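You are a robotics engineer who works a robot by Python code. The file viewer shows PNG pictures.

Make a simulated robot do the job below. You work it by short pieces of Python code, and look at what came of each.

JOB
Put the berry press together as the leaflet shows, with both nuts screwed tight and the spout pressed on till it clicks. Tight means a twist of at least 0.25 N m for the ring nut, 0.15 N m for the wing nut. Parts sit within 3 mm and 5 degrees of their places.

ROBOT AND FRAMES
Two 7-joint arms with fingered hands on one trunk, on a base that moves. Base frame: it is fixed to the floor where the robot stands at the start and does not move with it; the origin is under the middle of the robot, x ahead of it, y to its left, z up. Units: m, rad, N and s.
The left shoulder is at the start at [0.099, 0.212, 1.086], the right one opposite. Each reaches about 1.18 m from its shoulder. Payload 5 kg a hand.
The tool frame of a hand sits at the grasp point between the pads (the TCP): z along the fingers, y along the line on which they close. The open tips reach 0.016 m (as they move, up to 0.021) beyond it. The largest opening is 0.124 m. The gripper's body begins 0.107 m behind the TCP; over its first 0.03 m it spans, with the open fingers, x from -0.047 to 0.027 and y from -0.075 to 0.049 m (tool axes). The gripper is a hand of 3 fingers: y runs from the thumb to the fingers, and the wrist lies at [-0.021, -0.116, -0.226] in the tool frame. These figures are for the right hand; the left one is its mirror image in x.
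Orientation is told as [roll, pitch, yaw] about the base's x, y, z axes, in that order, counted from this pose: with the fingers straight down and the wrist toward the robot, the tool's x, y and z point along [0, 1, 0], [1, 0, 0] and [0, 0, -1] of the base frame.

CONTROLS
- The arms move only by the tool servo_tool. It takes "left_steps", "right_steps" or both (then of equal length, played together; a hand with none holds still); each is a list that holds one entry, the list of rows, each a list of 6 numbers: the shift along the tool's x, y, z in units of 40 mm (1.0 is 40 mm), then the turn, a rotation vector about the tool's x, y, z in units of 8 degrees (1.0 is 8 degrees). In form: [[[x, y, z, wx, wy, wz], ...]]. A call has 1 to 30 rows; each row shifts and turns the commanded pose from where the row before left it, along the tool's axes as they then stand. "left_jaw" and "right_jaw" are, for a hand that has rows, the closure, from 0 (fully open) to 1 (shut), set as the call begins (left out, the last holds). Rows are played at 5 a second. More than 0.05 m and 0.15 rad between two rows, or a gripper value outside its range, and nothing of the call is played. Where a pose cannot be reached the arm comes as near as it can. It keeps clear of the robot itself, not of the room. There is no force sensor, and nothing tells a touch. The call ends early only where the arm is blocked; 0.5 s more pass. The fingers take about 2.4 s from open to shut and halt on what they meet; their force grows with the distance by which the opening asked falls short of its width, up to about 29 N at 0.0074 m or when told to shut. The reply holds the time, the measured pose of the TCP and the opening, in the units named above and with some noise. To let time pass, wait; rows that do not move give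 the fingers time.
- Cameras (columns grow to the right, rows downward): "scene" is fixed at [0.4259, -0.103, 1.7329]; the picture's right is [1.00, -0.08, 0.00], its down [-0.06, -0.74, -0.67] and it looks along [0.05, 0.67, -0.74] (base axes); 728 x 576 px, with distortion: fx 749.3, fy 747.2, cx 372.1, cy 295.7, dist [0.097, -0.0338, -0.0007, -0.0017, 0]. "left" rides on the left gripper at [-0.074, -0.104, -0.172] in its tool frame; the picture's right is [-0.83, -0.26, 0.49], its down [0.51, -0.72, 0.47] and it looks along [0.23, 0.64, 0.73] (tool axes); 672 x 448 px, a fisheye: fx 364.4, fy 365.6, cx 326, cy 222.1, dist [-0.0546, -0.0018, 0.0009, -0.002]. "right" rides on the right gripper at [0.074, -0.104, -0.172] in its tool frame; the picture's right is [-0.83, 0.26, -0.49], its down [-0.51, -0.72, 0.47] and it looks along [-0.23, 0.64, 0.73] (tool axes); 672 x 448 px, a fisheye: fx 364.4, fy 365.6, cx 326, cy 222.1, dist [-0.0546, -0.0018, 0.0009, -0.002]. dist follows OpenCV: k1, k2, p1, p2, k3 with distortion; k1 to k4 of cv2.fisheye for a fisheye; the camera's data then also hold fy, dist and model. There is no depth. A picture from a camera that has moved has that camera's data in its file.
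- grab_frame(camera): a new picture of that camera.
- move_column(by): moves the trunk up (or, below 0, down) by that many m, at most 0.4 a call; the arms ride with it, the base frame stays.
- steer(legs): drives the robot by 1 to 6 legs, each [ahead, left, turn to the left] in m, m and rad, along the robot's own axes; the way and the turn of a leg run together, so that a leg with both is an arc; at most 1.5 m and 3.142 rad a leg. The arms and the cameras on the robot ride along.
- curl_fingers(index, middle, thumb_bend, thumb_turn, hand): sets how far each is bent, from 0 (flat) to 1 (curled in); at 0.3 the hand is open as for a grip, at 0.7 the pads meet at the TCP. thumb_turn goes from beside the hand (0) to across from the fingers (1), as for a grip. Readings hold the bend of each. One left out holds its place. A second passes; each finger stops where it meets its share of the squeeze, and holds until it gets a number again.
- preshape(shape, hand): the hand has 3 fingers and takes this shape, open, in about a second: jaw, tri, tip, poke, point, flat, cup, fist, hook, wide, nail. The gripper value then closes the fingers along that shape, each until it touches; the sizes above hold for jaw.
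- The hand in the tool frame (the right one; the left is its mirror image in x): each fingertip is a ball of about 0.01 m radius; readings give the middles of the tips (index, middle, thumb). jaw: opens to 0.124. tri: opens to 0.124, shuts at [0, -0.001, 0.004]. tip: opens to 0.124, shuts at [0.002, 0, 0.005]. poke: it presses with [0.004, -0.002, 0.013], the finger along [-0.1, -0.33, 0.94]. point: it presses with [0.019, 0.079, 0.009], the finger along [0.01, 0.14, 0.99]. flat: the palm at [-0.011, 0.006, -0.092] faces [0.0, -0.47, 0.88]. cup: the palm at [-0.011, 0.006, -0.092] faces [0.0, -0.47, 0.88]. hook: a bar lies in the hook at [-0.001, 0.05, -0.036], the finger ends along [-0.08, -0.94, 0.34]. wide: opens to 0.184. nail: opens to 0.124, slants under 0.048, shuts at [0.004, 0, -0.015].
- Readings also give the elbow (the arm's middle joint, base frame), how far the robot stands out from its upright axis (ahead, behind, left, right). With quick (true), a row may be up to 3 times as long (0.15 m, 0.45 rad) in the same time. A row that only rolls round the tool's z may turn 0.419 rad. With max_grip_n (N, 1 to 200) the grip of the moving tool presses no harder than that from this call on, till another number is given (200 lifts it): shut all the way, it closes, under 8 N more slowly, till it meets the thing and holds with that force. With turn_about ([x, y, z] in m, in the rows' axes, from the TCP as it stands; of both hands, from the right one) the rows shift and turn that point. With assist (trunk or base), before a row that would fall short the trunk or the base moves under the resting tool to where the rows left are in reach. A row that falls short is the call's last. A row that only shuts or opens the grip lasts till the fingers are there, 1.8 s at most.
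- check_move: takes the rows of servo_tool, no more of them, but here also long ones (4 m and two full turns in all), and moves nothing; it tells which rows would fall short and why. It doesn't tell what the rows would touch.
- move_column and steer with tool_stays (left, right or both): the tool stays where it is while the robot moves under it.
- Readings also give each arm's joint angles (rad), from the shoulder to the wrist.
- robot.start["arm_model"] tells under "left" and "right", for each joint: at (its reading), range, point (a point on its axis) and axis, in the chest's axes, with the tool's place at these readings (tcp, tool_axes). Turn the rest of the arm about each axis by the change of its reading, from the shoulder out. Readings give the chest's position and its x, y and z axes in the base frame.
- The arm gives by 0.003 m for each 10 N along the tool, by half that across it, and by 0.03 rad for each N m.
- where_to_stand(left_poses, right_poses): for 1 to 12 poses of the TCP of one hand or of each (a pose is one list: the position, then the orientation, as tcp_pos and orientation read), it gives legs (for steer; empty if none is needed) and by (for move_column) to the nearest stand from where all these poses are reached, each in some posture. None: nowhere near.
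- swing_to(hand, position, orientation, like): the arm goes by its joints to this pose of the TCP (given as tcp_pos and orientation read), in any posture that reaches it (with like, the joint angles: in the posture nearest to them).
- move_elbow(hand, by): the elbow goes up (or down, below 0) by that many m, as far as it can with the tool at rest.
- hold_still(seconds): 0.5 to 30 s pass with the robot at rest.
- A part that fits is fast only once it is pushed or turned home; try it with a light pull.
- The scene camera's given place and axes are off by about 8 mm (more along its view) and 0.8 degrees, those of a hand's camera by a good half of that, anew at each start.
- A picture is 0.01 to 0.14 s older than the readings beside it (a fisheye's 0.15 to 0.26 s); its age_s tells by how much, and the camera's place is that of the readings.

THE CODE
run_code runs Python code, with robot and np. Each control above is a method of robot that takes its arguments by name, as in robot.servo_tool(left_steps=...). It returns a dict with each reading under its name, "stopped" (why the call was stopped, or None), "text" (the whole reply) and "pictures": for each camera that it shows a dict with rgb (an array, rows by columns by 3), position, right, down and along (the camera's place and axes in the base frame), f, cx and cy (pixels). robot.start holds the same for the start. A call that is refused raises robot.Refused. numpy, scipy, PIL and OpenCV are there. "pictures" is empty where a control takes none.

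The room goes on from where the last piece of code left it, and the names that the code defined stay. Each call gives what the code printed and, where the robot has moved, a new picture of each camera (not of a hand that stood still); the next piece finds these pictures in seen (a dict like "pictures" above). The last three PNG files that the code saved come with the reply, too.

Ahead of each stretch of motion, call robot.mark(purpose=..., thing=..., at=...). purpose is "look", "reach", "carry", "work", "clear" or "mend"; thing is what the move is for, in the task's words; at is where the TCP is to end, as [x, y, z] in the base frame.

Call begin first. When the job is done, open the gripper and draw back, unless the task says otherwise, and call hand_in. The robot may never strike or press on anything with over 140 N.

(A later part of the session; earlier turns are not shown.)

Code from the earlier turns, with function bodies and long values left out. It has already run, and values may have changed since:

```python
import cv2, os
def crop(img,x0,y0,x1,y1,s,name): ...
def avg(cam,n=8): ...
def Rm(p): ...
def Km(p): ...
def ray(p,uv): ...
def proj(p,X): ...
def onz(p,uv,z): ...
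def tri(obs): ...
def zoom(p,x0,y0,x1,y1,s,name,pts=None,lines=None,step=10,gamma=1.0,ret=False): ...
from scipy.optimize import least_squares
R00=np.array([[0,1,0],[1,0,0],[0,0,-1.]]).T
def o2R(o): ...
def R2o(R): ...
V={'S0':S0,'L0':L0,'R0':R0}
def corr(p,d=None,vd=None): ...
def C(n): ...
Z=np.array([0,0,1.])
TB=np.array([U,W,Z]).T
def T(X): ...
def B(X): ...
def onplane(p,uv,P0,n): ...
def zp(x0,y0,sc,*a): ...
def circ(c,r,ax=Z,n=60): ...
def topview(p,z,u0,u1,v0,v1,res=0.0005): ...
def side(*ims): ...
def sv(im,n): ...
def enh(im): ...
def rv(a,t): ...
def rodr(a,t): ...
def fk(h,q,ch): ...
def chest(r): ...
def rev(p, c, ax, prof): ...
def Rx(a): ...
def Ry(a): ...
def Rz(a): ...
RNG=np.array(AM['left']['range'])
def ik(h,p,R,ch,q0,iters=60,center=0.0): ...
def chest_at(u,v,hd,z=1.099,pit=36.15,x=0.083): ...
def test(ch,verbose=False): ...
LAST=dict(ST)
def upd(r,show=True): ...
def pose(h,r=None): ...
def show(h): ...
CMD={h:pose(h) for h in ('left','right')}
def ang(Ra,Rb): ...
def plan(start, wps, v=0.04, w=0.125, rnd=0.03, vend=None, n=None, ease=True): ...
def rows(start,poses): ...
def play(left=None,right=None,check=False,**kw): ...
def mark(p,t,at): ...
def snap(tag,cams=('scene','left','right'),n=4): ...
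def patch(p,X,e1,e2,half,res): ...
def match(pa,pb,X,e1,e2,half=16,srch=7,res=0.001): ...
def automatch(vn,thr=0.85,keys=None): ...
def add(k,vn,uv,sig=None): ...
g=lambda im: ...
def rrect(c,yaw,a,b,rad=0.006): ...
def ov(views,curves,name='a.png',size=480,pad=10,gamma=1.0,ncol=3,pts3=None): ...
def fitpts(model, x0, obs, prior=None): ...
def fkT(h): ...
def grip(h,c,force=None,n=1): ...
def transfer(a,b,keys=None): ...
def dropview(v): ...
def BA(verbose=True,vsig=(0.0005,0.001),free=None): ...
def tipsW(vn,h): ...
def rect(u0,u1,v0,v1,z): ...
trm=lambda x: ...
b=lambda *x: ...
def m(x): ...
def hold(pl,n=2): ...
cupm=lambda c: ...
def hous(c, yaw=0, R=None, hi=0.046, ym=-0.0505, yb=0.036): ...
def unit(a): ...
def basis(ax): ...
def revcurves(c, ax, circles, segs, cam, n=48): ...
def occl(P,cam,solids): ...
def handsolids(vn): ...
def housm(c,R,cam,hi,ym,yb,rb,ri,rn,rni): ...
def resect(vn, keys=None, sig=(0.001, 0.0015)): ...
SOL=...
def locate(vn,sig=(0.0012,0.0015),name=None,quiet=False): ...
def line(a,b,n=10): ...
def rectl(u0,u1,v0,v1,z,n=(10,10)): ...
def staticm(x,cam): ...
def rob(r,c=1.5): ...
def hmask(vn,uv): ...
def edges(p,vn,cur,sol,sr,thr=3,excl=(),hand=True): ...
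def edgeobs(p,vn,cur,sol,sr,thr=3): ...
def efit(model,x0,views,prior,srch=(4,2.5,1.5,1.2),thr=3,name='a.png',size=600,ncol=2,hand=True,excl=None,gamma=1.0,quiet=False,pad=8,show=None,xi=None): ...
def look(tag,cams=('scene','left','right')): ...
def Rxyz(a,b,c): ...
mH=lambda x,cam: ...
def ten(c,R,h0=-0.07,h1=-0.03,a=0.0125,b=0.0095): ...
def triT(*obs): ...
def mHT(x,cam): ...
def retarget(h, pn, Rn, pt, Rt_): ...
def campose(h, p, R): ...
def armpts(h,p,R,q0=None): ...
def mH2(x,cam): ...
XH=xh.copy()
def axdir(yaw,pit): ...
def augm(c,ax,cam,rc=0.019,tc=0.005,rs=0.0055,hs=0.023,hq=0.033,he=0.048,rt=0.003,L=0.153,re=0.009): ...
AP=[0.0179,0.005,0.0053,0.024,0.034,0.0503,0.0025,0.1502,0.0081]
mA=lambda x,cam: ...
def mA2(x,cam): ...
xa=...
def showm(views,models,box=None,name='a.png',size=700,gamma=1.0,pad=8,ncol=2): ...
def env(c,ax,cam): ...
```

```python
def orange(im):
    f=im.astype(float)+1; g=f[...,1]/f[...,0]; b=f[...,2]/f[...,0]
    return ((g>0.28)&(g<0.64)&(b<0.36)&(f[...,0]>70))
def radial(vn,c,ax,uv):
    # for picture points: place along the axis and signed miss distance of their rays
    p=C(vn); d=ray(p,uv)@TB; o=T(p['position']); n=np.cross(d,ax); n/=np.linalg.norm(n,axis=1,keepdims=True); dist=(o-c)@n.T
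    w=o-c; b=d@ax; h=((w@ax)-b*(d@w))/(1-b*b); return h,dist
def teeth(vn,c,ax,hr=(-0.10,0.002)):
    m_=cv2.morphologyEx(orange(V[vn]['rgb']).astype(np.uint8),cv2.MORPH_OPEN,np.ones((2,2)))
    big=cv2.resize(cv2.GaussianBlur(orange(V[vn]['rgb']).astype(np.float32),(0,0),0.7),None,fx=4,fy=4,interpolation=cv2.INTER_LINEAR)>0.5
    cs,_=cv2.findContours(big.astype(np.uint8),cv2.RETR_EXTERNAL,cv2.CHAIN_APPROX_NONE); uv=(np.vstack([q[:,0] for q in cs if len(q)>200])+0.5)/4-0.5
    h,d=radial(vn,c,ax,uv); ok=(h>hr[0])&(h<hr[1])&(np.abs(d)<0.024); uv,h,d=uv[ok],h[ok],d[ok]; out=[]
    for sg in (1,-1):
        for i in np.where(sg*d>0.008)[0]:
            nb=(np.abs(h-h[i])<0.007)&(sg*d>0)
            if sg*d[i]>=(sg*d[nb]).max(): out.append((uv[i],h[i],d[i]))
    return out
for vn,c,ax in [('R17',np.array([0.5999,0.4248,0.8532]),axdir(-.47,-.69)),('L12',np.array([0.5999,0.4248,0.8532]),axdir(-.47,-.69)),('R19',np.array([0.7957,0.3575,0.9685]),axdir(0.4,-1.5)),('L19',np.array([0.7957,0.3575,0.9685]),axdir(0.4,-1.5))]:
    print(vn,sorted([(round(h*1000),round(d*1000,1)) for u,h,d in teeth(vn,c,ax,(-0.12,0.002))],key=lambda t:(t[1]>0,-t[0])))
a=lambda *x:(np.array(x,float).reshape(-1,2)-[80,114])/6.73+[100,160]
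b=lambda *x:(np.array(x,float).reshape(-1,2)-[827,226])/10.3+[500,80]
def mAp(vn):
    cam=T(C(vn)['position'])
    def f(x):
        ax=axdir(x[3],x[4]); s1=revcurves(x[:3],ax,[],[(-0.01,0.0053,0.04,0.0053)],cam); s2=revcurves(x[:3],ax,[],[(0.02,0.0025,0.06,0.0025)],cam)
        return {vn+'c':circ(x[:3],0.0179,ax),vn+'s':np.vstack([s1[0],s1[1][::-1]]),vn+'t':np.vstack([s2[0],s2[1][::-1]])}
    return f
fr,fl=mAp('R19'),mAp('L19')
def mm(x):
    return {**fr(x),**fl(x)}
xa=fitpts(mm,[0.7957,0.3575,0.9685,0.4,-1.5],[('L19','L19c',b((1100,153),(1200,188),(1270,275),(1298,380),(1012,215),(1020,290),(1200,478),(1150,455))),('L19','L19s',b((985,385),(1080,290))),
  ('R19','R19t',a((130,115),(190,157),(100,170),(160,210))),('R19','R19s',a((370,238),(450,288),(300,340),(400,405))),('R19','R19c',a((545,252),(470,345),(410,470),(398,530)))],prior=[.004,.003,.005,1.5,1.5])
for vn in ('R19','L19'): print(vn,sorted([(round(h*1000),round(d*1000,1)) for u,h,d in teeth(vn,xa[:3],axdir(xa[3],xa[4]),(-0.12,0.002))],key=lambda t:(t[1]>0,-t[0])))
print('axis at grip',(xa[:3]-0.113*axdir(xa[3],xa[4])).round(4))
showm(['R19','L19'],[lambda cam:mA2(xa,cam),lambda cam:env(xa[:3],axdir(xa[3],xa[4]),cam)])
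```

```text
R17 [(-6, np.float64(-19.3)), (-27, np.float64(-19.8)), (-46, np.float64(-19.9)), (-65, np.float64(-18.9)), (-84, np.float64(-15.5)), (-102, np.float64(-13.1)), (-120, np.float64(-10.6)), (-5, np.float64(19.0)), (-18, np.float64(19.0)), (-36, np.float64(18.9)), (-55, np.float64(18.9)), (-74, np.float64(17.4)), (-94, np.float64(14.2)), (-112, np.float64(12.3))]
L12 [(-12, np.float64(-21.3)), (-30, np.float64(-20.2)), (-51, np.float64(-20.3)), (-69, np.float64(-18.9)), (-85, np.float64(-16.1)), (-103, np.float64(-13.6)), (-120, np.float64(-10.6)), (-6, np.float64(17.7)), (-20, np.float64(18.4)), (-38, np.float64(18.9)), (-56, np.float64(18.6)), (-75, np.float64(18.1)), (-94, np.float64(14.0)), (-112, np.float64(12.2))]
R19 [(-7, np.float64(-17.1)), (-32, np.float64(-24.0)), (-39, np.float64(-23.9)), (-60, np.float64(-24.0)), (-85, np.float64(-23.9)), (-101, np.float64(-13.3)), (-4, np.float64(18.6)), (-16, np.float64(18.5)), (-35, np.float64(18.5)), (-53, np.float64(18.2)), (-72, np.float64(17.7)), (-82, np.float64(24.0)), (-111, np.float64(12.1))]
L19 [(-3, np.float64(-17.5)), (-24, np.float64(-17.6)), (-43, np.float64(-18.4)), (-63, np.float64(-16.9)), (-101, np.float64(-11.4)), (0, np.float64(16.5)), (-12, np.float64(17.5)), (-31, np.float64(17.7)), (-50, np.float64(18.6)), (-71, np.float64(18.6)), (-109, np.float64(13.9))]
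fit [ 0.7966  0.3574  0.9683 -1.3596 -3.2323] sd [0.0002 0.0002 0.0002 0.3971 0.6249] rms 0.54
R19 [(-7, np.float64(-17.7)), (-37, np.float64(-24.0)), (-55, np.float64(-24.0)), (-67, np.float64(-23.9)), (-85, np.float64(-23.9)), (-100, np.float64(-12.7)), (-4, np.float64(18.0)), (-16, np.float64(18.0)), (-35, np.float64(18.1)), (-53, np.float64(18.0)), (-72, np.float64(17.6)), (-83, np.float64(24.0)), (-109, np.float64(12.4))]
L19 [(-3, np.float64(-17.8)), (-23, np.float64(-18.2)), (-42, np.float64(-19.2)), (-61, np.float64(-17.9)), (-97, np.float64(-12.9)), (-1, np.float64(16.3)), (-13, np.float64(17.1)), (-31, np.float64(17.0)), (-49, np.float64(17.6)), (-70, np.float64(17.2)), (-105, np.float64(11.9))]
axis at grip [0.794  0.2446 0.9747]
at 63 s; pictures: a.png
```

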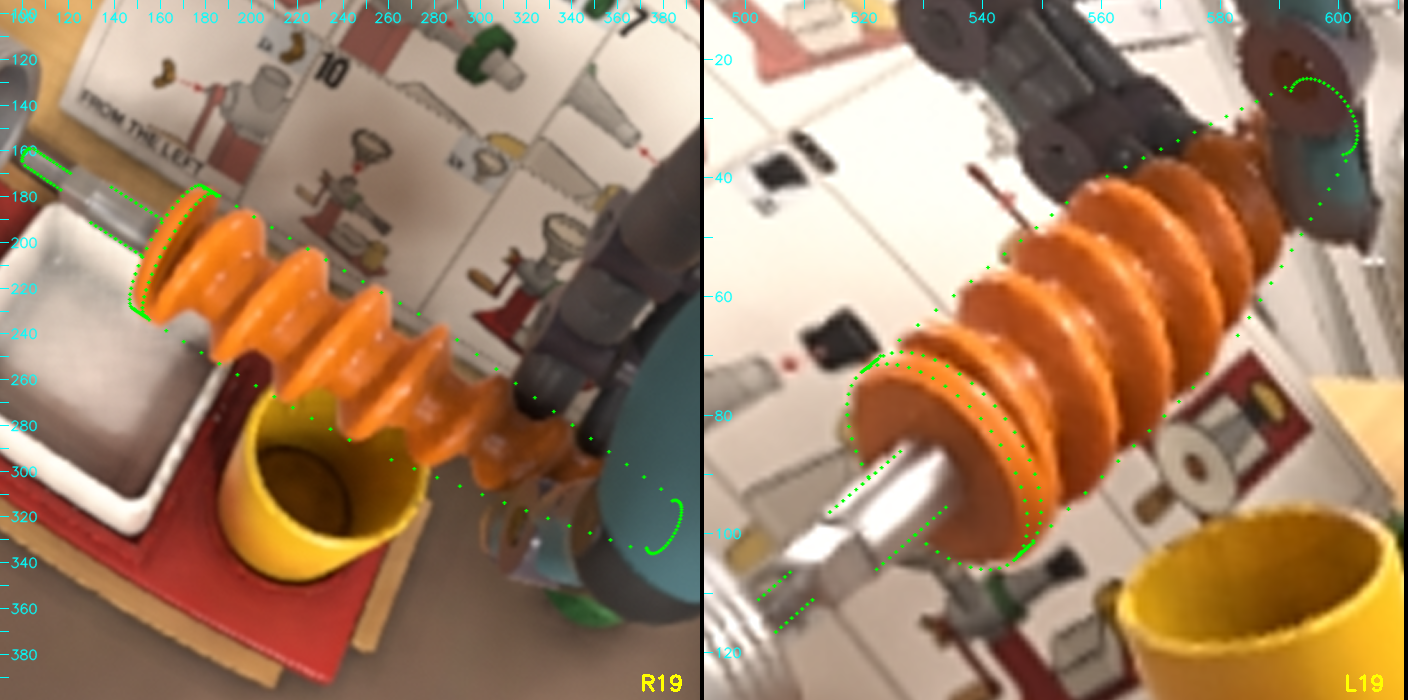

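```python
Ra=Rz(-1.1)@Rx(-3.4); HAX=axdir(-0.5,0); HC=np.array([0.7948,0.4673,0.9718])
def onax(v): return HC+HAX*(v-HC[1])
t1=retarget('right',(0.7964,0.3574,0.9678),Ra,onax(0.368),Rz(-0.5)); t2=retarget('right',(0.7964,0.3574,0.9678),Ra,onax(0.411),Rz(-0.5))
mark('carry','auger',t2[0])
play(right=hold(plan(CMD['right'],[t1,t2],v=[0.008,0.012],rnd=0.005)))
look('20')
def toothfit(views,x0,prior=(.003,.003,.003,1.5,1.5),hr=(-0.115,0.002)):
    x=np.array(x0,float); Rr=lambda h: np.interp(h,[-0.15,-0.12,-0.102,-0.084,-0.068,-0.02,0],[0.0078,0.0103,0.0128,0.0152,0.0184,0.0184,0.018])
    ob=[(vn,u,np.sign(d)) for vn in views for u,h,d in teeth(vn,x[:3],axdir(x[3],x[4]),hr) if abs(abs(d)-Rr(h))<0.0035]
    def f(z):
        y=x+z[:5]*prior; r=[]
        for vn,u,sg in ob:
            h,d=radial(vn,y[:3],axdir(y[3],y[4]),[u]); r.append((d[0]-sg*(Rr(h[0])+z[5+views.index(vn)]*0.0007))/0.0005)
        return np.r_[rob(np.array(r)),z]
    s=least_squares(f,np.zeros(5+len(views))); y=x+s.x[:5]*prior
    print('toothfit',y.round(4),[(o[0],int(o[2]),round(e,1)) for o,e in zip(ob,s.fun.tolist())]); return y
xa=toothfit(['R20','L20'],[*onax(0.411),-0.5,0])
showm(['R20','L20'],[lambda cam:mH2(XH,cam),lambda cam:mA2(xa,cam),lambda cam:env(xa[:3],axdir(xa[3],xa[4]),cam)],box={'R20':(80,90,330,330),'L20':(450,40,590,170)})
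```

```text
right t= 64.9 p [0.7967 0.2968 0.975 ] rpy [3.44 0.06 0.78] w 0.0159 q [ 1.75  0.44 -1.37  1.71  0.76 -1.4   1.24] elb [ 0.5  -0.14  1.15]
   err mm [1.1 0.5 0.8] deg [0.04 0.12 0.18]
L20 pts 16 edges 331 shift(table) mm [ 1.4 -0.  -0.4] rot mrad [ 2.6 -3.9  1.3] med 0.39
R20 pts 17 edges 259 shift(table) mm [-0.9  1.5 -0.3] rot mrad [-2.7  3.4  0.5] med 0.41
toothfit [ 0.7952  0.4101  0.9716 -0.575  -0.2256] [('R20', 1, 1.0), ('R20', 1, -0.2), ('R20', 1, -0.4), ('R20', 1, -0.6), ('R20', 1, -0.1), ('R20', 1, -0.2), ('R20', 1, 0.5), ('R20', -1, 0.1), ('R20', -1, 0.3), ('R20', -1, -0.2), ('L20', 1, 0.0), ('L20', 1, 1.5), ('L20', 1, -0.5), ('L20', 1, -0.3), ('L20', 1, -0.6), ('L20', 1, 0.6), ('L20', 1, -0.3), ('L20', -1, 0.2), ('L20', -1, 0.5), ('L20', -1, -0.3), ('L20', -1, -0.0), ('L20', -1, -0.0)]
at 65 s; pictures: scene, right, a.png
```

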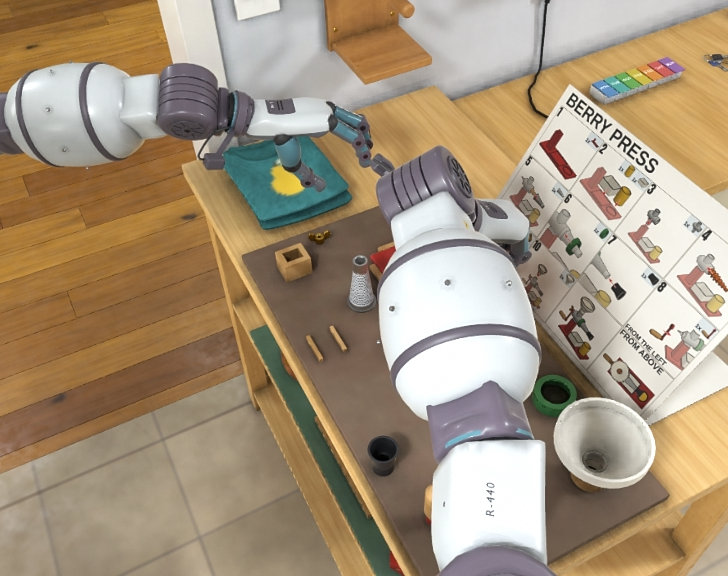

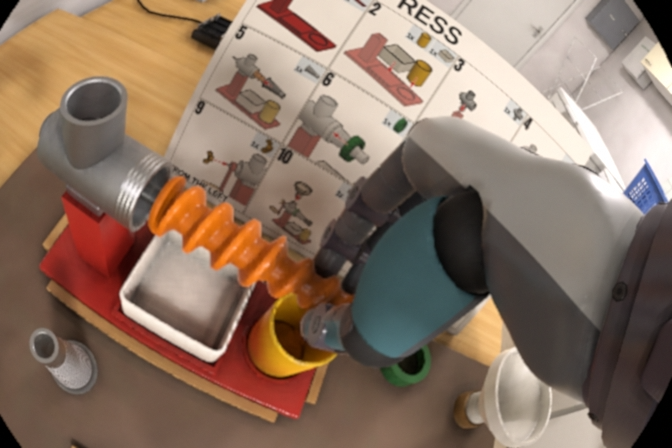

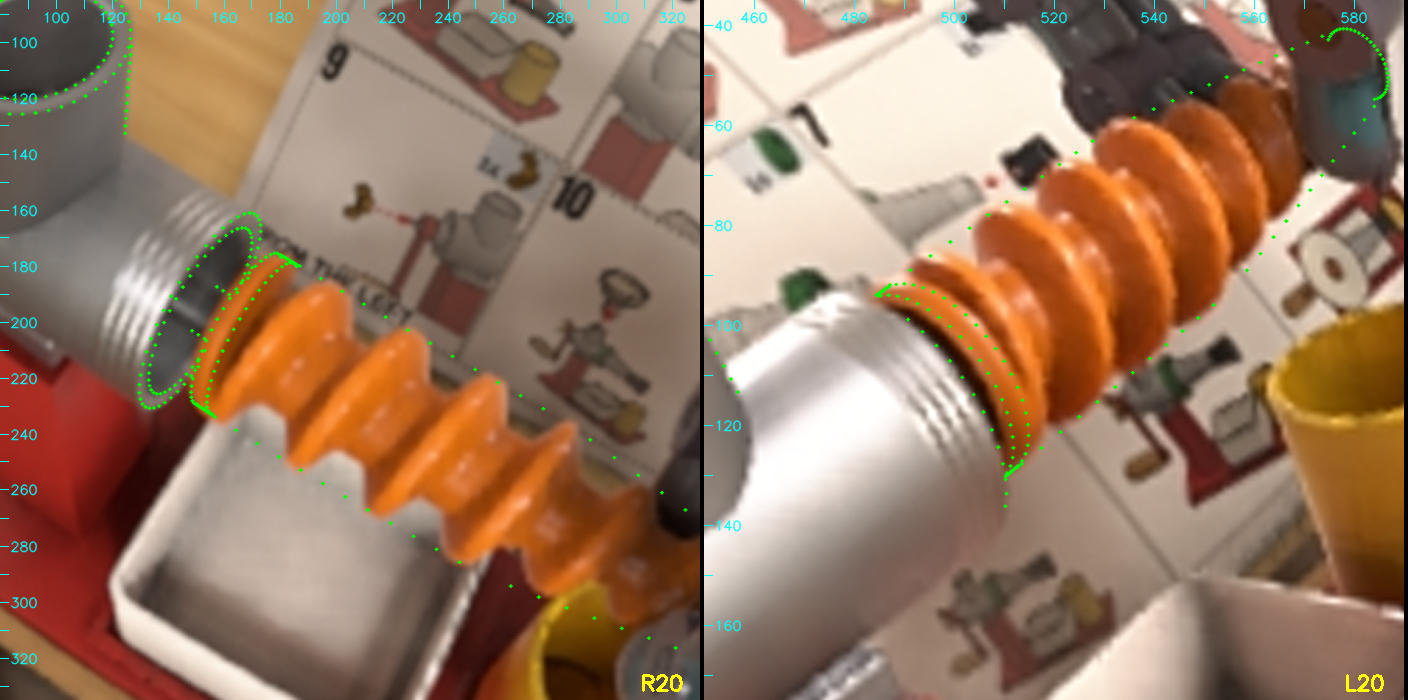

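```python
def shift(h,d): return (CMD[h][0]+np.array(d,float),CMD[h][1])
t1=shift('right',(-0.0007,0.002,0.0002)); t2=(t1[0]+HAX*0.060,t1[1])
mark('carry','auger',t2[0])
play(right=hold(plan(CMD['right'],[t1,t2],v=[0.003,0.008],rnd=0)))
look('21'); print(LAST['right_fingertips'])
xa[:3]=onax(0.472)
showm(['R21','L21'],[lambda cam:mH2(XH,cam),lambda cam:mA2(xa,cam),lambda cam:env(xa[:3],axdir(xa[3],xa[4]),cam)],box={'R21':(80,90,330,330),'L21':(370,50,560,220)})
```

```text
right t= 67.4 p [0.7962 0.3595 0.9751] rpy [3.44 0.06 0.78] w 0.016 q [ 1.77  0.33 -1.39  1.63  0.75 -1.43  1.28] elb [ 0.52 -0.09  1.16]
   err mm [0.8 1.2 0.7] deg [0.04 0.12 0.18]
L21 pts 16 edges 327 shift(table) mm [ 0.9 -0.2 -0.3] rot mrad [ 2.5 -4.4  1.6] med 0.41
R21 pts 14 edges 308 shift(table) mm [-1.3  0.4 -0.2] rot mrad [-1.4  0.8 -2.6] med 0.27
[[0.0091, 0.0184, 0.005], [-0.0155, 0.0152, 0.0038], [0.0015, -0.0212, 0.0024]]
at 67 s; pictures: scene, right, a.png
```

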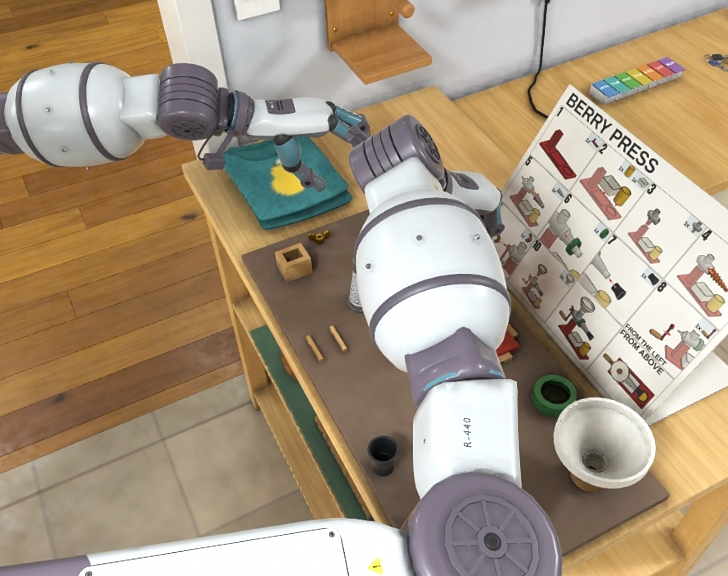

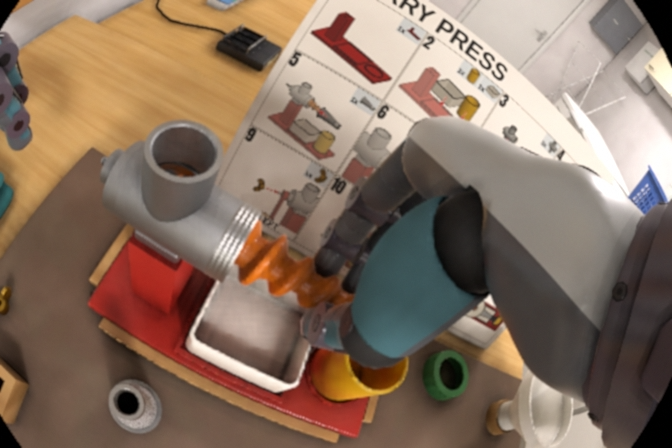

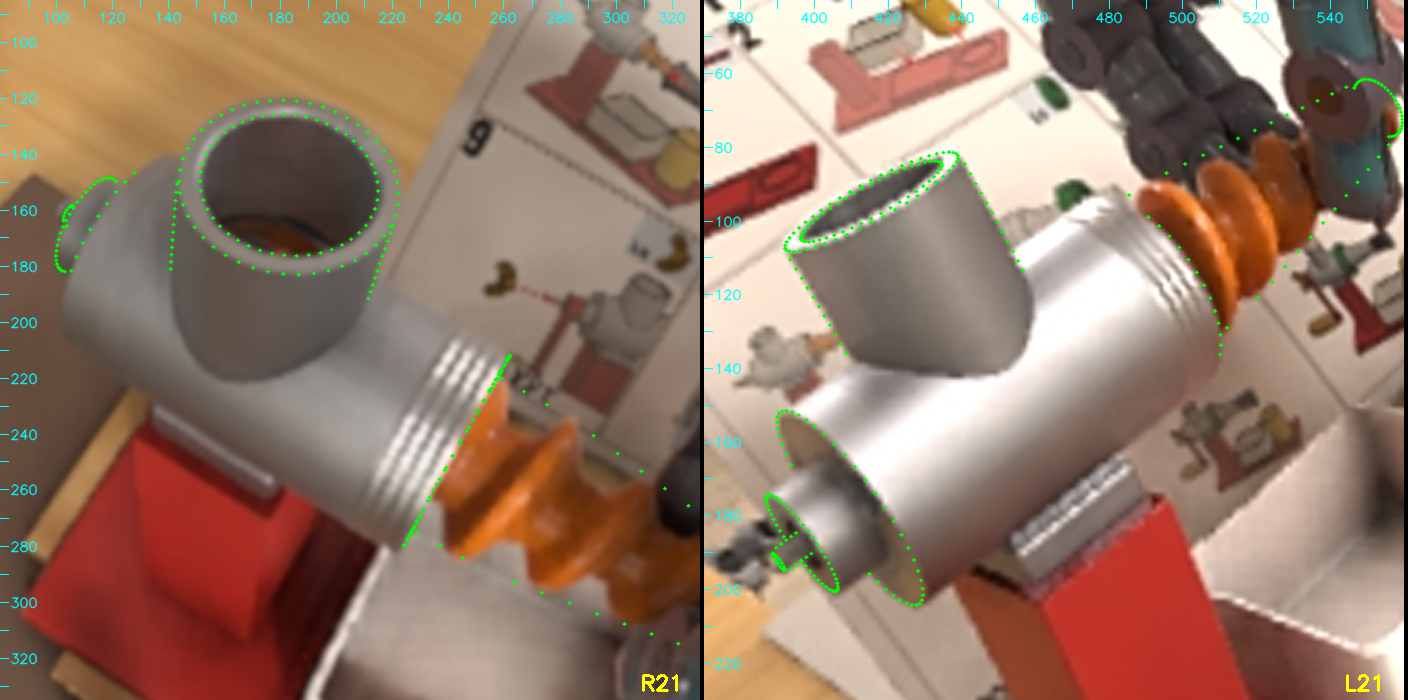

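```python
mark('work','auger',shift('right',HAX*0.022)[0])
play(right=hold(plan(CMD['right'],[shift('right',HAX*0.0215)],v=0.005)))
look('22'); print(LAST['right_fingertips'])
def shaftm(v,cam,roll=0):
    c=onax(v); cur=revcurves(c,HAX,[],[(0.035,0.0025,0.0503,0.0025)],cam)+revcurves(c,HAX,[(0.0503,0.002),(0.025,0.0053)],[],cam,n=16)
    R=Rz(-0.5)@Ry(roll); a=0.00375
    sq=[line((i*a,0.025,j*a),(i*a,0.034,j*a),5) for i in(-1,1) for j in(-1,1)]+[line((-a,0.034,j*a),(a,0.034,j*a),5) for j in (-1,1)]+[line((j*a,0.034,-a),(j*a,0.034,a),5) for j in (-1,1)]
    return cur+[c+k@R.T for k in sq],[]
showm(['R22','L22'],[lambda cam:mH2(XH,cam),lambda cam:shaftm(0.4935,cam)],box={'R22':(80,130,180,230),'L22':(345,150,435,240)})
```

```text
right t= 69.1 p [0.7938 0.3792 0.9741] rpy [3.44 0.06 0.78] w 0.016 q [ 1.77  0.29 -1.39  1.61  0.74 -1.44  1.29] elb [ 0.52 -0.07  1.16]
   err mm [-1.9 -0.6 -0.3] deg [0.04 0.12 0.18]
L22 pts 14 edges 327 shift(table) mm [ 0.9 -0.1 -0.2] rot mrad [ 2.5 -4.3  1.7] med 0.37
R22 pts 12 edges 247 shift(table) mm [-0.  -0.6  0. ] rot mrad [ 0.   1.9 -0.2] med 0.32
[[0.0091, 0.0184, 0.005], [-0.0155, 0.0152, 0.0038], [0.0015, -0.0212, 0.0024]]
at 69 s; pictures: scene, right, a.png
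```

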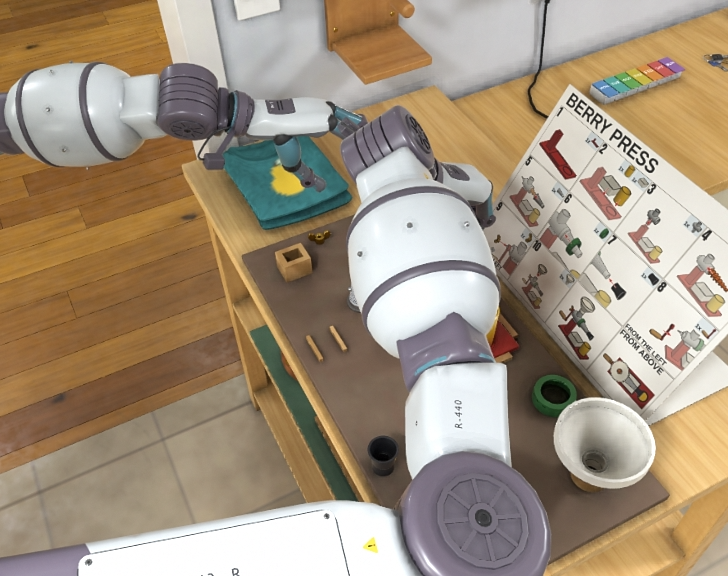

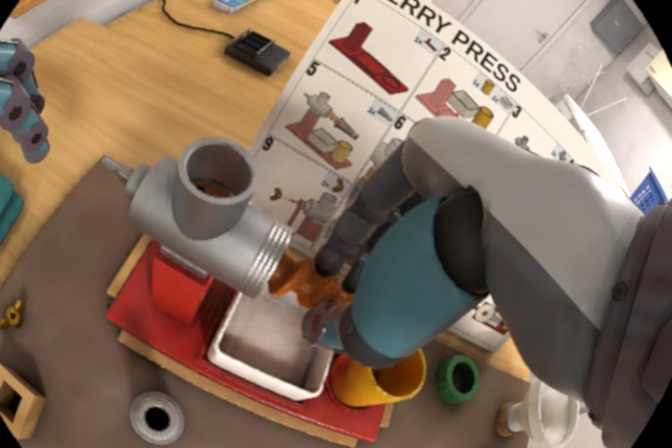

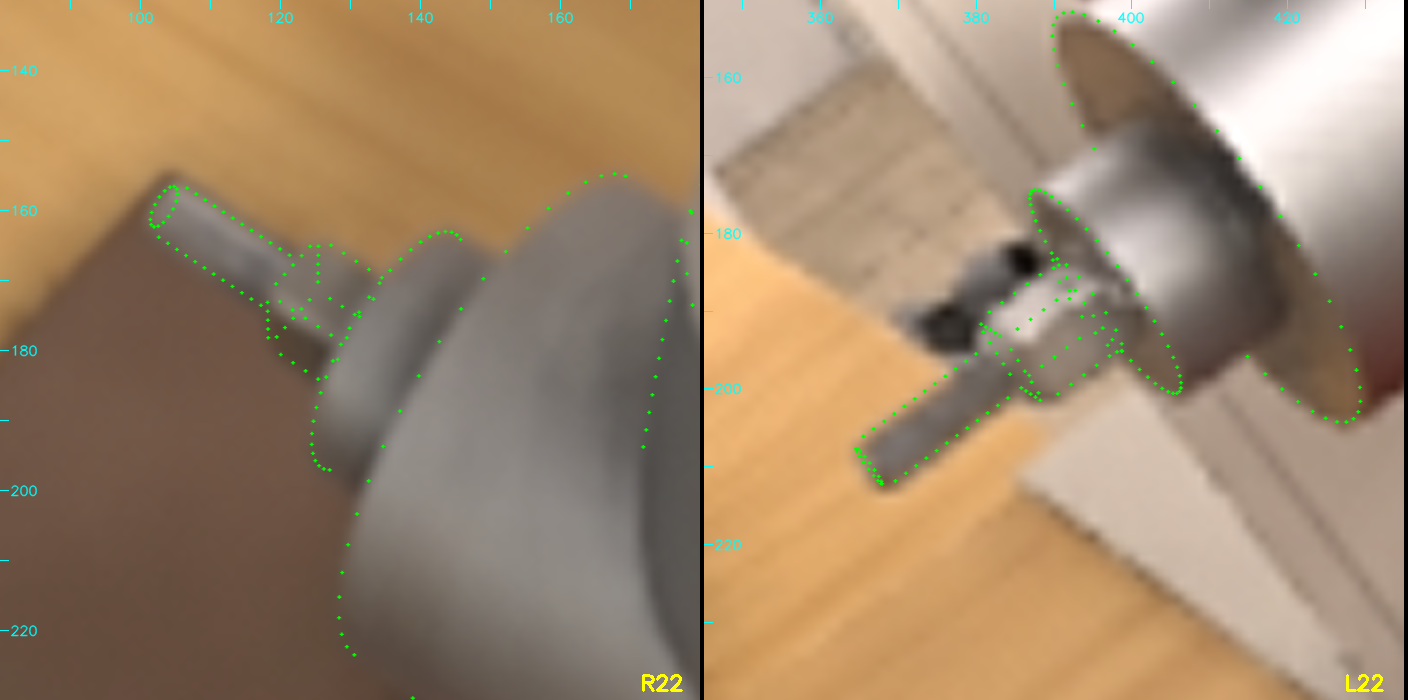

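```python
play(right=hold(plan(CMD['right'],[shift('right',HAX*0.0025)],v=0.0025)))
look('23'); print(LAST['right_fingertips'])
showm(['R23','L23'],[lambda cam:mH2(XH,cam),lambda cam:shaftm(0.4935,cam)],box={'R23':(80,130,180,230),'L23':(345,150,435,240)})
```

```text
right t= 69.8 p [0.7955 0.3801 0.9744] rpy [ 3.32 -0.06  0.78] w 0.016 q [ 1.77  0.28 -1.39  1.6   0.74 -1.44  1.29] elb [ 0.52 -0.07  1.16]
   err mm [-0.2 -2.2 -0. ] deg [-0.08  0.01  0.18]
L23 pts 14 edges 311 shift(table) mm [ 0.3 -1.7 -0.6] rot mrad [ 2.8 -8.5  3.9] med 0.48
R23 pts 13 edges 232 shift(table) mm [ 0.8 -2.4 -0.2] rot mrad [ 0.9 -5.6  1.3] med 0.33
[[0.0091, 0.0184, 0.005], [-0.0147, 0.0158, 0.0041], [0.0003, -0.0206, 0.0031]]
at 70 s; pictures: scene, a.png
```

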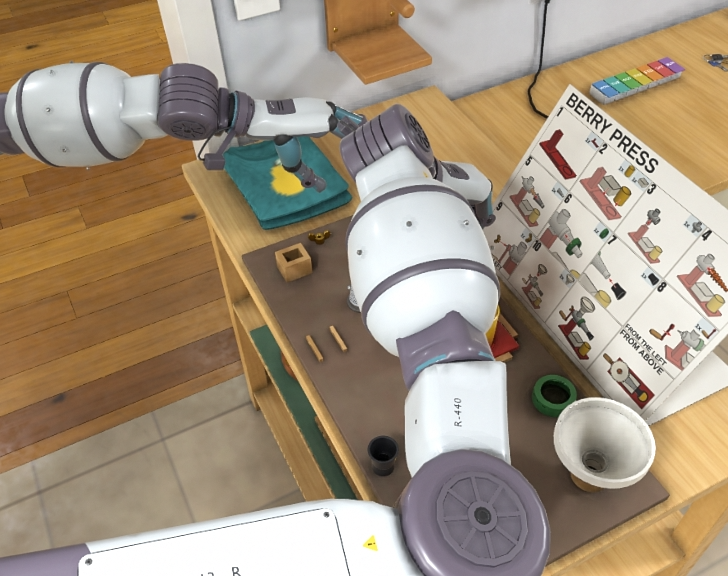

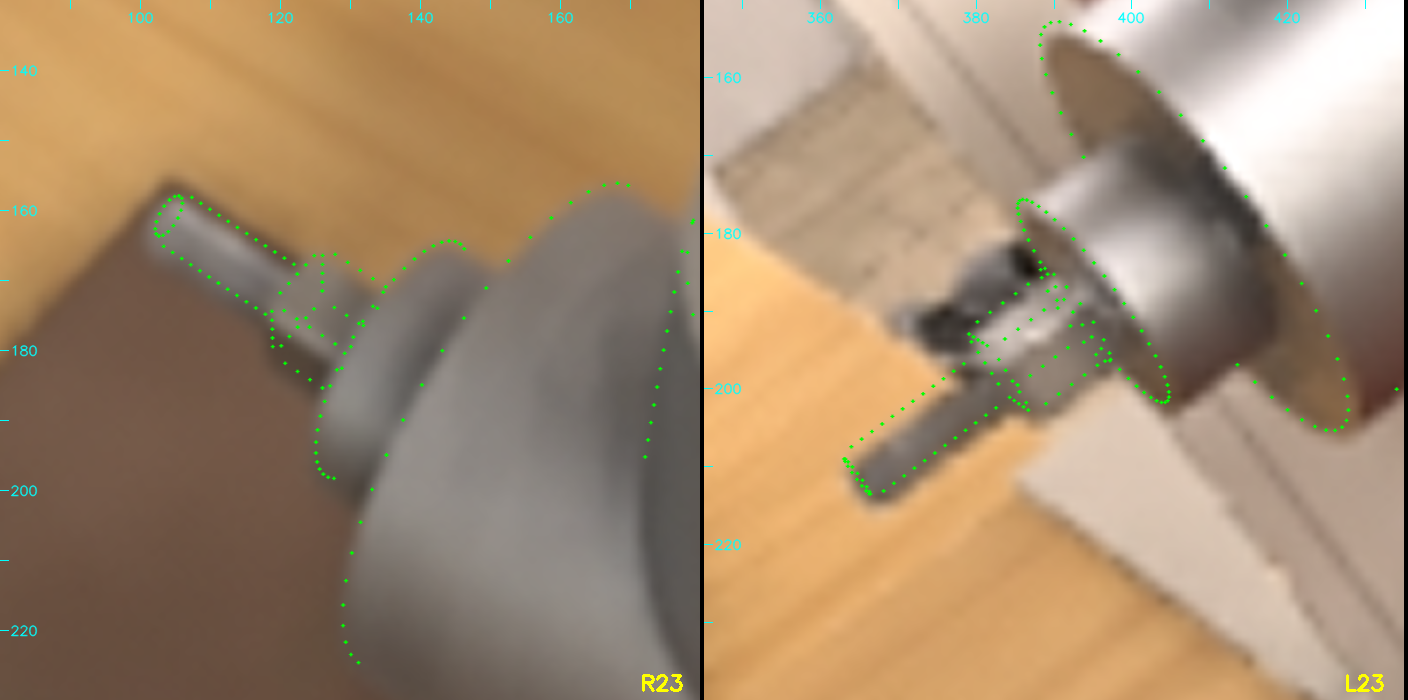

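```python
SOL['auger']=(np.array([0.7948,0.343,0.9718]),np.array([0,1.,0]),[(0,0.009),(0.08,0.018)]); SOL['stud']=(np.array([0.795,0.516,0.9718]),np.array([0,1.,0]),[(0,0.0055),(0.011,0.0055),(0.0111,0.003),(0.028,0.003)])
OBS={'hopper':(np.array([0.8126,0.035,0.833]),Z,[(0,0.022),(0.03,0.022),(0.075,0.065),(0.091,0.065)]),'knob':(np.array([0.6006,0.0768,0.833]),Z,[(0,0.012),(0.081,0.012)]),'spout':(np.array([0.58,0.1705,0.833]),Z,[(0,0.014),(0.047,0.02)]),
     'ring':(np.array([0.8413,0.151,0.833]),Z,[(0,0.029),(0.019,0.029)]),'block':(np.array([0.62,0.553,0.833]),Z,[(0,0.028),(0.036,0.028)]),'plate':(np.array([0.7944,0.47,0.833]),Z,[(0,0.068),(0.012,0.068)]),'shirt':(np.array([0.70,0.76,0.83]),Z,[(0,0.13),(0.03,0.13)])}
def sdist(P,c,ax,prof):
    h=(P-c)@ax; r=np.linalg.norm(P-c-h[:,None]*ax,axis=1); pr=np.array(prof,float); hh=np.clip(h,pr[0,0],pr[-1,0]); ins=r<np.interp(hh,pr[:,0],pr[:,1])
    poly=np.vstack([[pr[0,0],0],pr,[pr[-1,0],0]]); q=np.c_[h,r]; d=np.full(len(P),9.)
    for a,b in zip(poly[:-1],poly[1:]):
        e=b-a; t=np.clip((q-a)@e/(e@e+1e-12),0,1); d=np.minimum(d,np.linalg.norm(q-a-t[:,None]*e,axis=1))
    return np.where(ins&(h==hh),-d,d)
def handsph(h,w):
    sx=1 if h=='right' else -1; y=w/2+0.010; S=[]
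    def seg(nm,a,b,r0,r1,n=4):
        for t in np.linspace(0,1,n): S.append((nm,np.array(a)*(1-t)+np.array(b)*t,r0*(1-t)+r1*t))
    ki=(0.011,0.033+0.40*y,-0.030-0.0*y); km=(-0.022,0.048+0.42*y,-0.035-0.15*y)
    seg('index',(0.009,y,0.005),ki,0.0105,0.013); seg('index',ki,(0.012,0.026,-0.085),0.013,0.013)
    seg('middle',(-0.016,y,0.005),km,0.0105,0.013); seg('middle',km,(-0.022,0.038,-0.095),0.013,0.013)
    kt=(0,-0.037-0.42*y,-0.045); seg('thumb',(0,-y,0.004),kt,0.011,0.016); seg('thumb',kt,(0.003,-0.05,-0.11),0.019,0.02)
    seg('palm',(0.005,0.02,-0.108),(0.0,-0.07,-0.16),0.022,0.028); seg('palm',(-0.022,0.022,-0.11),(-0.018,-0.07,-0.16),0.022,0.028)
    S+=[('cam',np.array([0.076,-0.11,-0.18]),0.026),('cam',np.array([0.04,-0.10,-0.18]),0.015),('flange',np.array([-0.021,-0.083,-0.182]),0.042),('wrist',np.array([-0.021,-0.116,-0.226]),0.062)]
    return [s[0] for s in S],np.array([s[1] for s in S])*[sx,1,1],np.array([s[2] for s in S])
def bodysph(h,p,R,w,q0):
    ch=(T(LAST['chest position']),TB.T@np.array(LAST['chest axes']).T); q,e,J=ik(h,p,R,ch,q0,iters=15); d=unit(J[5]-J[3])
    nm,P,r=handsph(h,w); P=p+P@R.T
    return nm+['neck','ball','fore','elbow'],np.vstack([P,J[5]-0.07*d,J[5]-0.16*d,J[5]-0.3*d,J[3]]),np.r_[r,0.05,0.082,0.05,0.065],q,e
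def clear(h,pl,w,skip=(),top=5,other=None):
    o='left' if h=='right' else 'right'; on,oP,orr,_,_=bodysph(o,*(other or CMD[o]),LAST[o+'_gripper_width'],LAST[o+'_joint angles']); q=np.array(LAST[h+'_joint angles']); best={}; qs=[]
    ln=np.array([-0.866,0,0.5])
    for i,(p,R) in enumerate(pl):
        nm,P,r,q,e=bodysph(h,p,R,w,q); qs.append(q); ds={k:sdist(P,*v)-r for k,v in {**SOL,**OBS}.items() if k not in skip}
        ds['table']=np.where((P[:,0]>0.5)&(P[:,1]>-0.1),P[:,2]-0.833-r,9); ds['leaflet']=np.where((P[:,1]>0.07-r)&(P[:,1]<0.47+r)&(P[:,2]<1.16+r),(P-[0.915,0,0.831])@ln-r,9)
        ds['wall']=np.hypot(np.maximum(0.575-P[:,0],0),np.maximum(0.90-P[:,1],0))-r
        ds['shelf']=np.linalg.norm(np.maximum(np.maximum(np.array([0.855,0.78,0.96])-P,P-[1.02,0.9,1.25]),0),axis=1)-r
        ds['arm']=(np.linalg.norm(P[:,None]-oP[None],axis=2)-orr[None]).min(1)-r
        if e>0.003: print('  row',i,'ik err',round(e,3))
        for k,d in ds.items():
            if k in skip: continue
            j=d.argmin()
            if k not in best or d[j]<best[k][0]: best[k]=(d[j],nm[j],i)
    qs=np.array(qs); mg=np.minimum(qs-RNG[:,0],RNG[:,1]-qs).min(0)
    print('clear(%d rows):'%len(pl),['%s %.0fmm %s@%d'%(k,v[0]*1000,v[1],v[2]) for k,v in sorted(best.items(),key=lambda t:t[1][0])[:top]],'joint margin',mg.min().round(2),'j',mg.argmin()+1)
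mark('clear','auger',(0.795,0.38,1.02))
play(right=[shift('right',-HAX*0.001)]*4,right_jaw=0.58)
def mS(c,ax,cam,L=0.0965,rf=0.0225,r0=0.019,r1=0.0113,rt=0.011,ri=0.008,hc=0.078,tf=0.003):
    # c: middle of the flange's outer face, ax: toward the narrow end
    cur=revcurves(c,ax,[(0,rf),(L,rt),(L,ri)],[(tf+0.003,r0,hc,r1),(hc,rt,L,rt)],cam)
    return cur,[(np.array(c),unit(ax),[(0,rf),(tf,rf),(tf+1e-4,r0),(hc,r1),(L,rt)])]
xs=efit(lambda x,cam:mS(x[:3],Z,cam,*x[3:]),[0.6852,0.4407,0.833,0.0965,0.0225,0.019,0.0113,0.011,0.008],['S0','L17','R11','R9','R20','L12'],[.001,.001,.001,.001,.001,.001,.001,.001,.001],srch=(2.5,1.5,1.2),size=460,ncol=3)
```

```text
right t= 71.1 p [0.7943 0.3812 0.9766] rpy [ 3.32 -0.06  0.78] w 0.044 q [ 1.77  0.28 -1.39  1.6   0.74 -1.44  1.29] elb [ 0.52 -0.07  1.16]
   err mm [-1.3 -0.   2.2] deg [-0.08  0.01  0.18]
efit [0.6853 0.4396 0.8343 0.096  0.0226 0.0197 0.0115 0.0111 0.0078] 
  sd [0.0001 0.     0.0005 0.0005 0.0002 0.0002 0.0002 0.     0.0001] n {'S0': 163, 'L17': 164, 'R11': 157, 'R9': 161, 'R20': 154, 'L12': 156} med 0.22
at 71 s; pictures: scene, right, a.png
```

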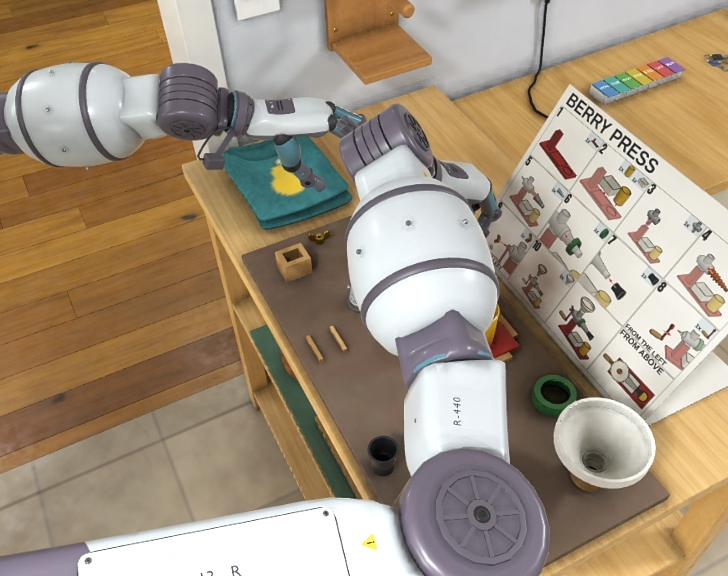

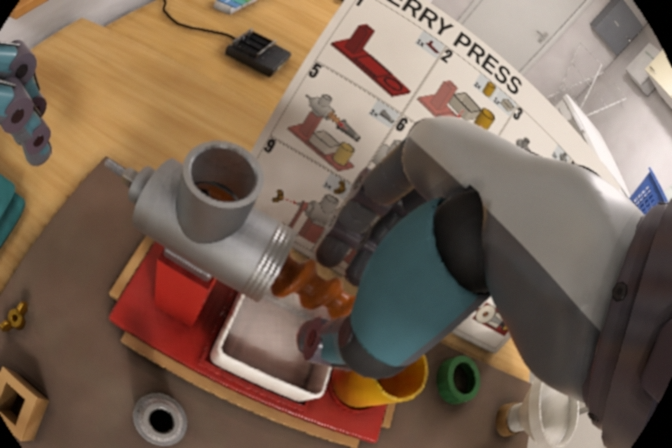

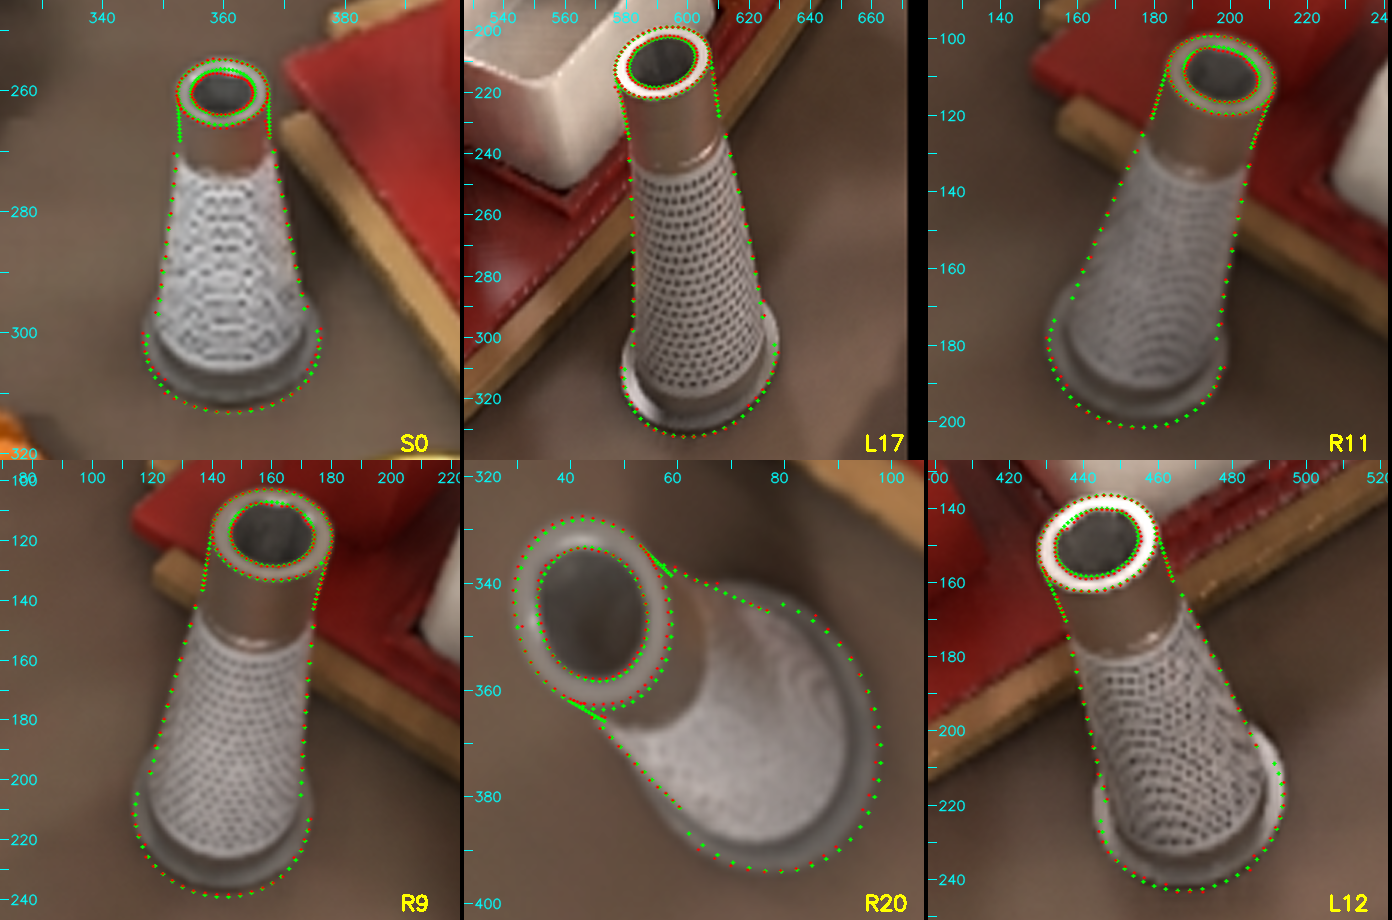

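```python
SP=[0.096,0.0228,0.0197,0.0115,0.0111,0.0078]
Rs=Rz(60)@Rx(-15)@R00; gS=np.array([0.6853,0.4398,0.913]); pS=gS-Rs@[-0.0025,-0.001,0.005]
pl=plan(CMD['right'],[((0.795,0.378,1.02),Rz(2)@R00),((0.70,0.40,1.01),Rz(35)@Rx(-8)@R00),(pS+[0,0,0.05],Rs),(pS,Rs)],v=[0.03,0.04,0.03,0.015],rnd=0.02)
clear('right',pl,0.052,top=7); play(right=pl,check=True)
```

```text
clear(14 rows): ['hous 9mm index@3', 'sieve 11mm thumb@13', 'auger 14mm thumb@0', 'neck 22mm middle@7', 'col 43mm middle@13', 'stud 57mm middle@11', 'tray 62mm middle@13'] joint margin 0.51 j 6
every row is in reach
right fingertips at the last pose, as now bent (base frame): [[0.451, 0.71, 0.91], [0.474, 0.707, 0.917], [0.451, 0.638, 0.913]]
at 71 s; pictures: scene, right
```

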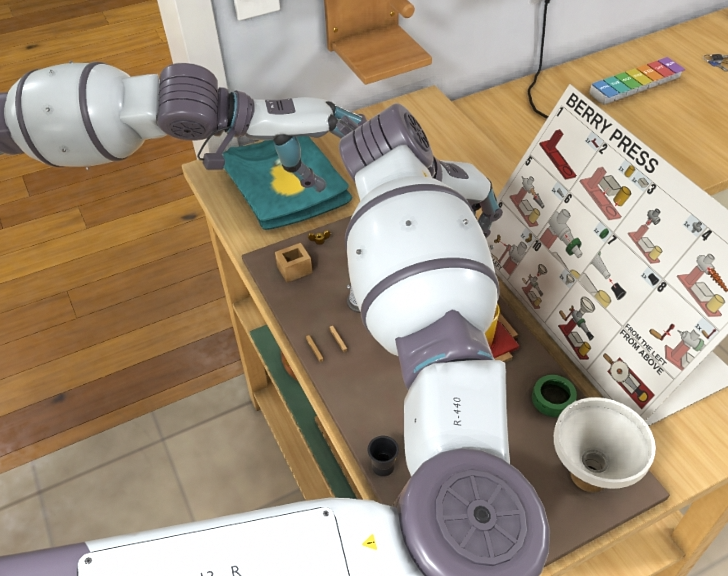

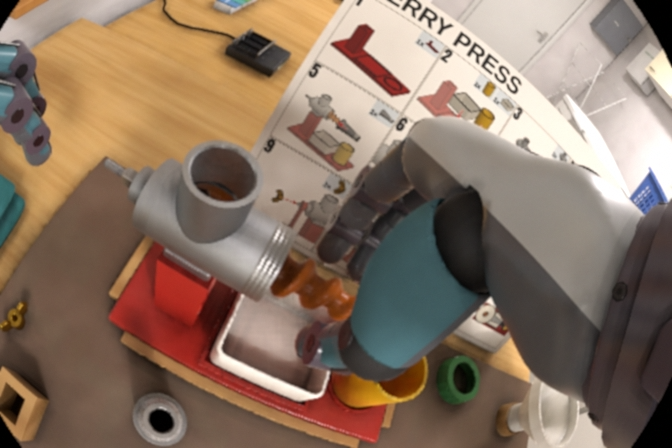

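```python
pl=plan(CMD['right'],[((0.795,0.376,1.032),Rz(2)@R00),((0.695,0.395,1.02),Rz(35)@Rx(-8)@R00),(pS+[0,0,0.05],Rs),(pS,Rs)],v=[0.03,0.04,0.03,0.015],rnd=0.02)
clear('right',pl,0.052,top=4)
mark('reach','sieve',pS)
play(right=hold(pl))
look('24')
xs=efit(lambda x,cam:mS(x[:3],Z,cam,*SP),[0.6853,0.4398,0.8343],['L24','R24'],[.002,.002,.001],srch=(2.5,1.5,1.2),size=600)
showm(['L24'],[lambda cam:mH2(XH,cam),lambda cam:shaftm(0.4935,cam),lambda cam:env(onax(0.4935),HAX,cam)],name='b.png',size=900)
```

```text
clear(15 rows): ['sieve 11mm thumb@14', 'auger 13mm thumb@0', 'hous 22mm index@4', 'neck 27mm middle@8'] joint margin 0.51 j 6
right t= 74.7 p [0.6815 0.4436 0.9171] rpy [-15.07   0.11  59.96] w 0.0517 q [ 1.78  0.3  -1.56  1.79  0.82 -1.09  0.49] elb [ 0.52 -0.07  1.15]
   err mm [-1.1  1.1 -0.1] deg [-0.13 -0.   -0.04]
L24 pts 11 edges 271 shift(table) mm [ 0.3 -0.2  0.3] rot mrad [ 1.4 -4.4  2.7] med 0.36
R24 pts 3 edges 46 shift(table) mm [-1.5  0.1  0.8] rot mrad [ 1.4 -2.4 -2. ] med 0.25
efit [0.6849 0.4398 0.8341] 
  sd [0.0001 0.0001 0.0001] n {'L24': 161, 'R24': 82} med 0.2
at 75 s; pictures: scene, right, a.png, b.png
```

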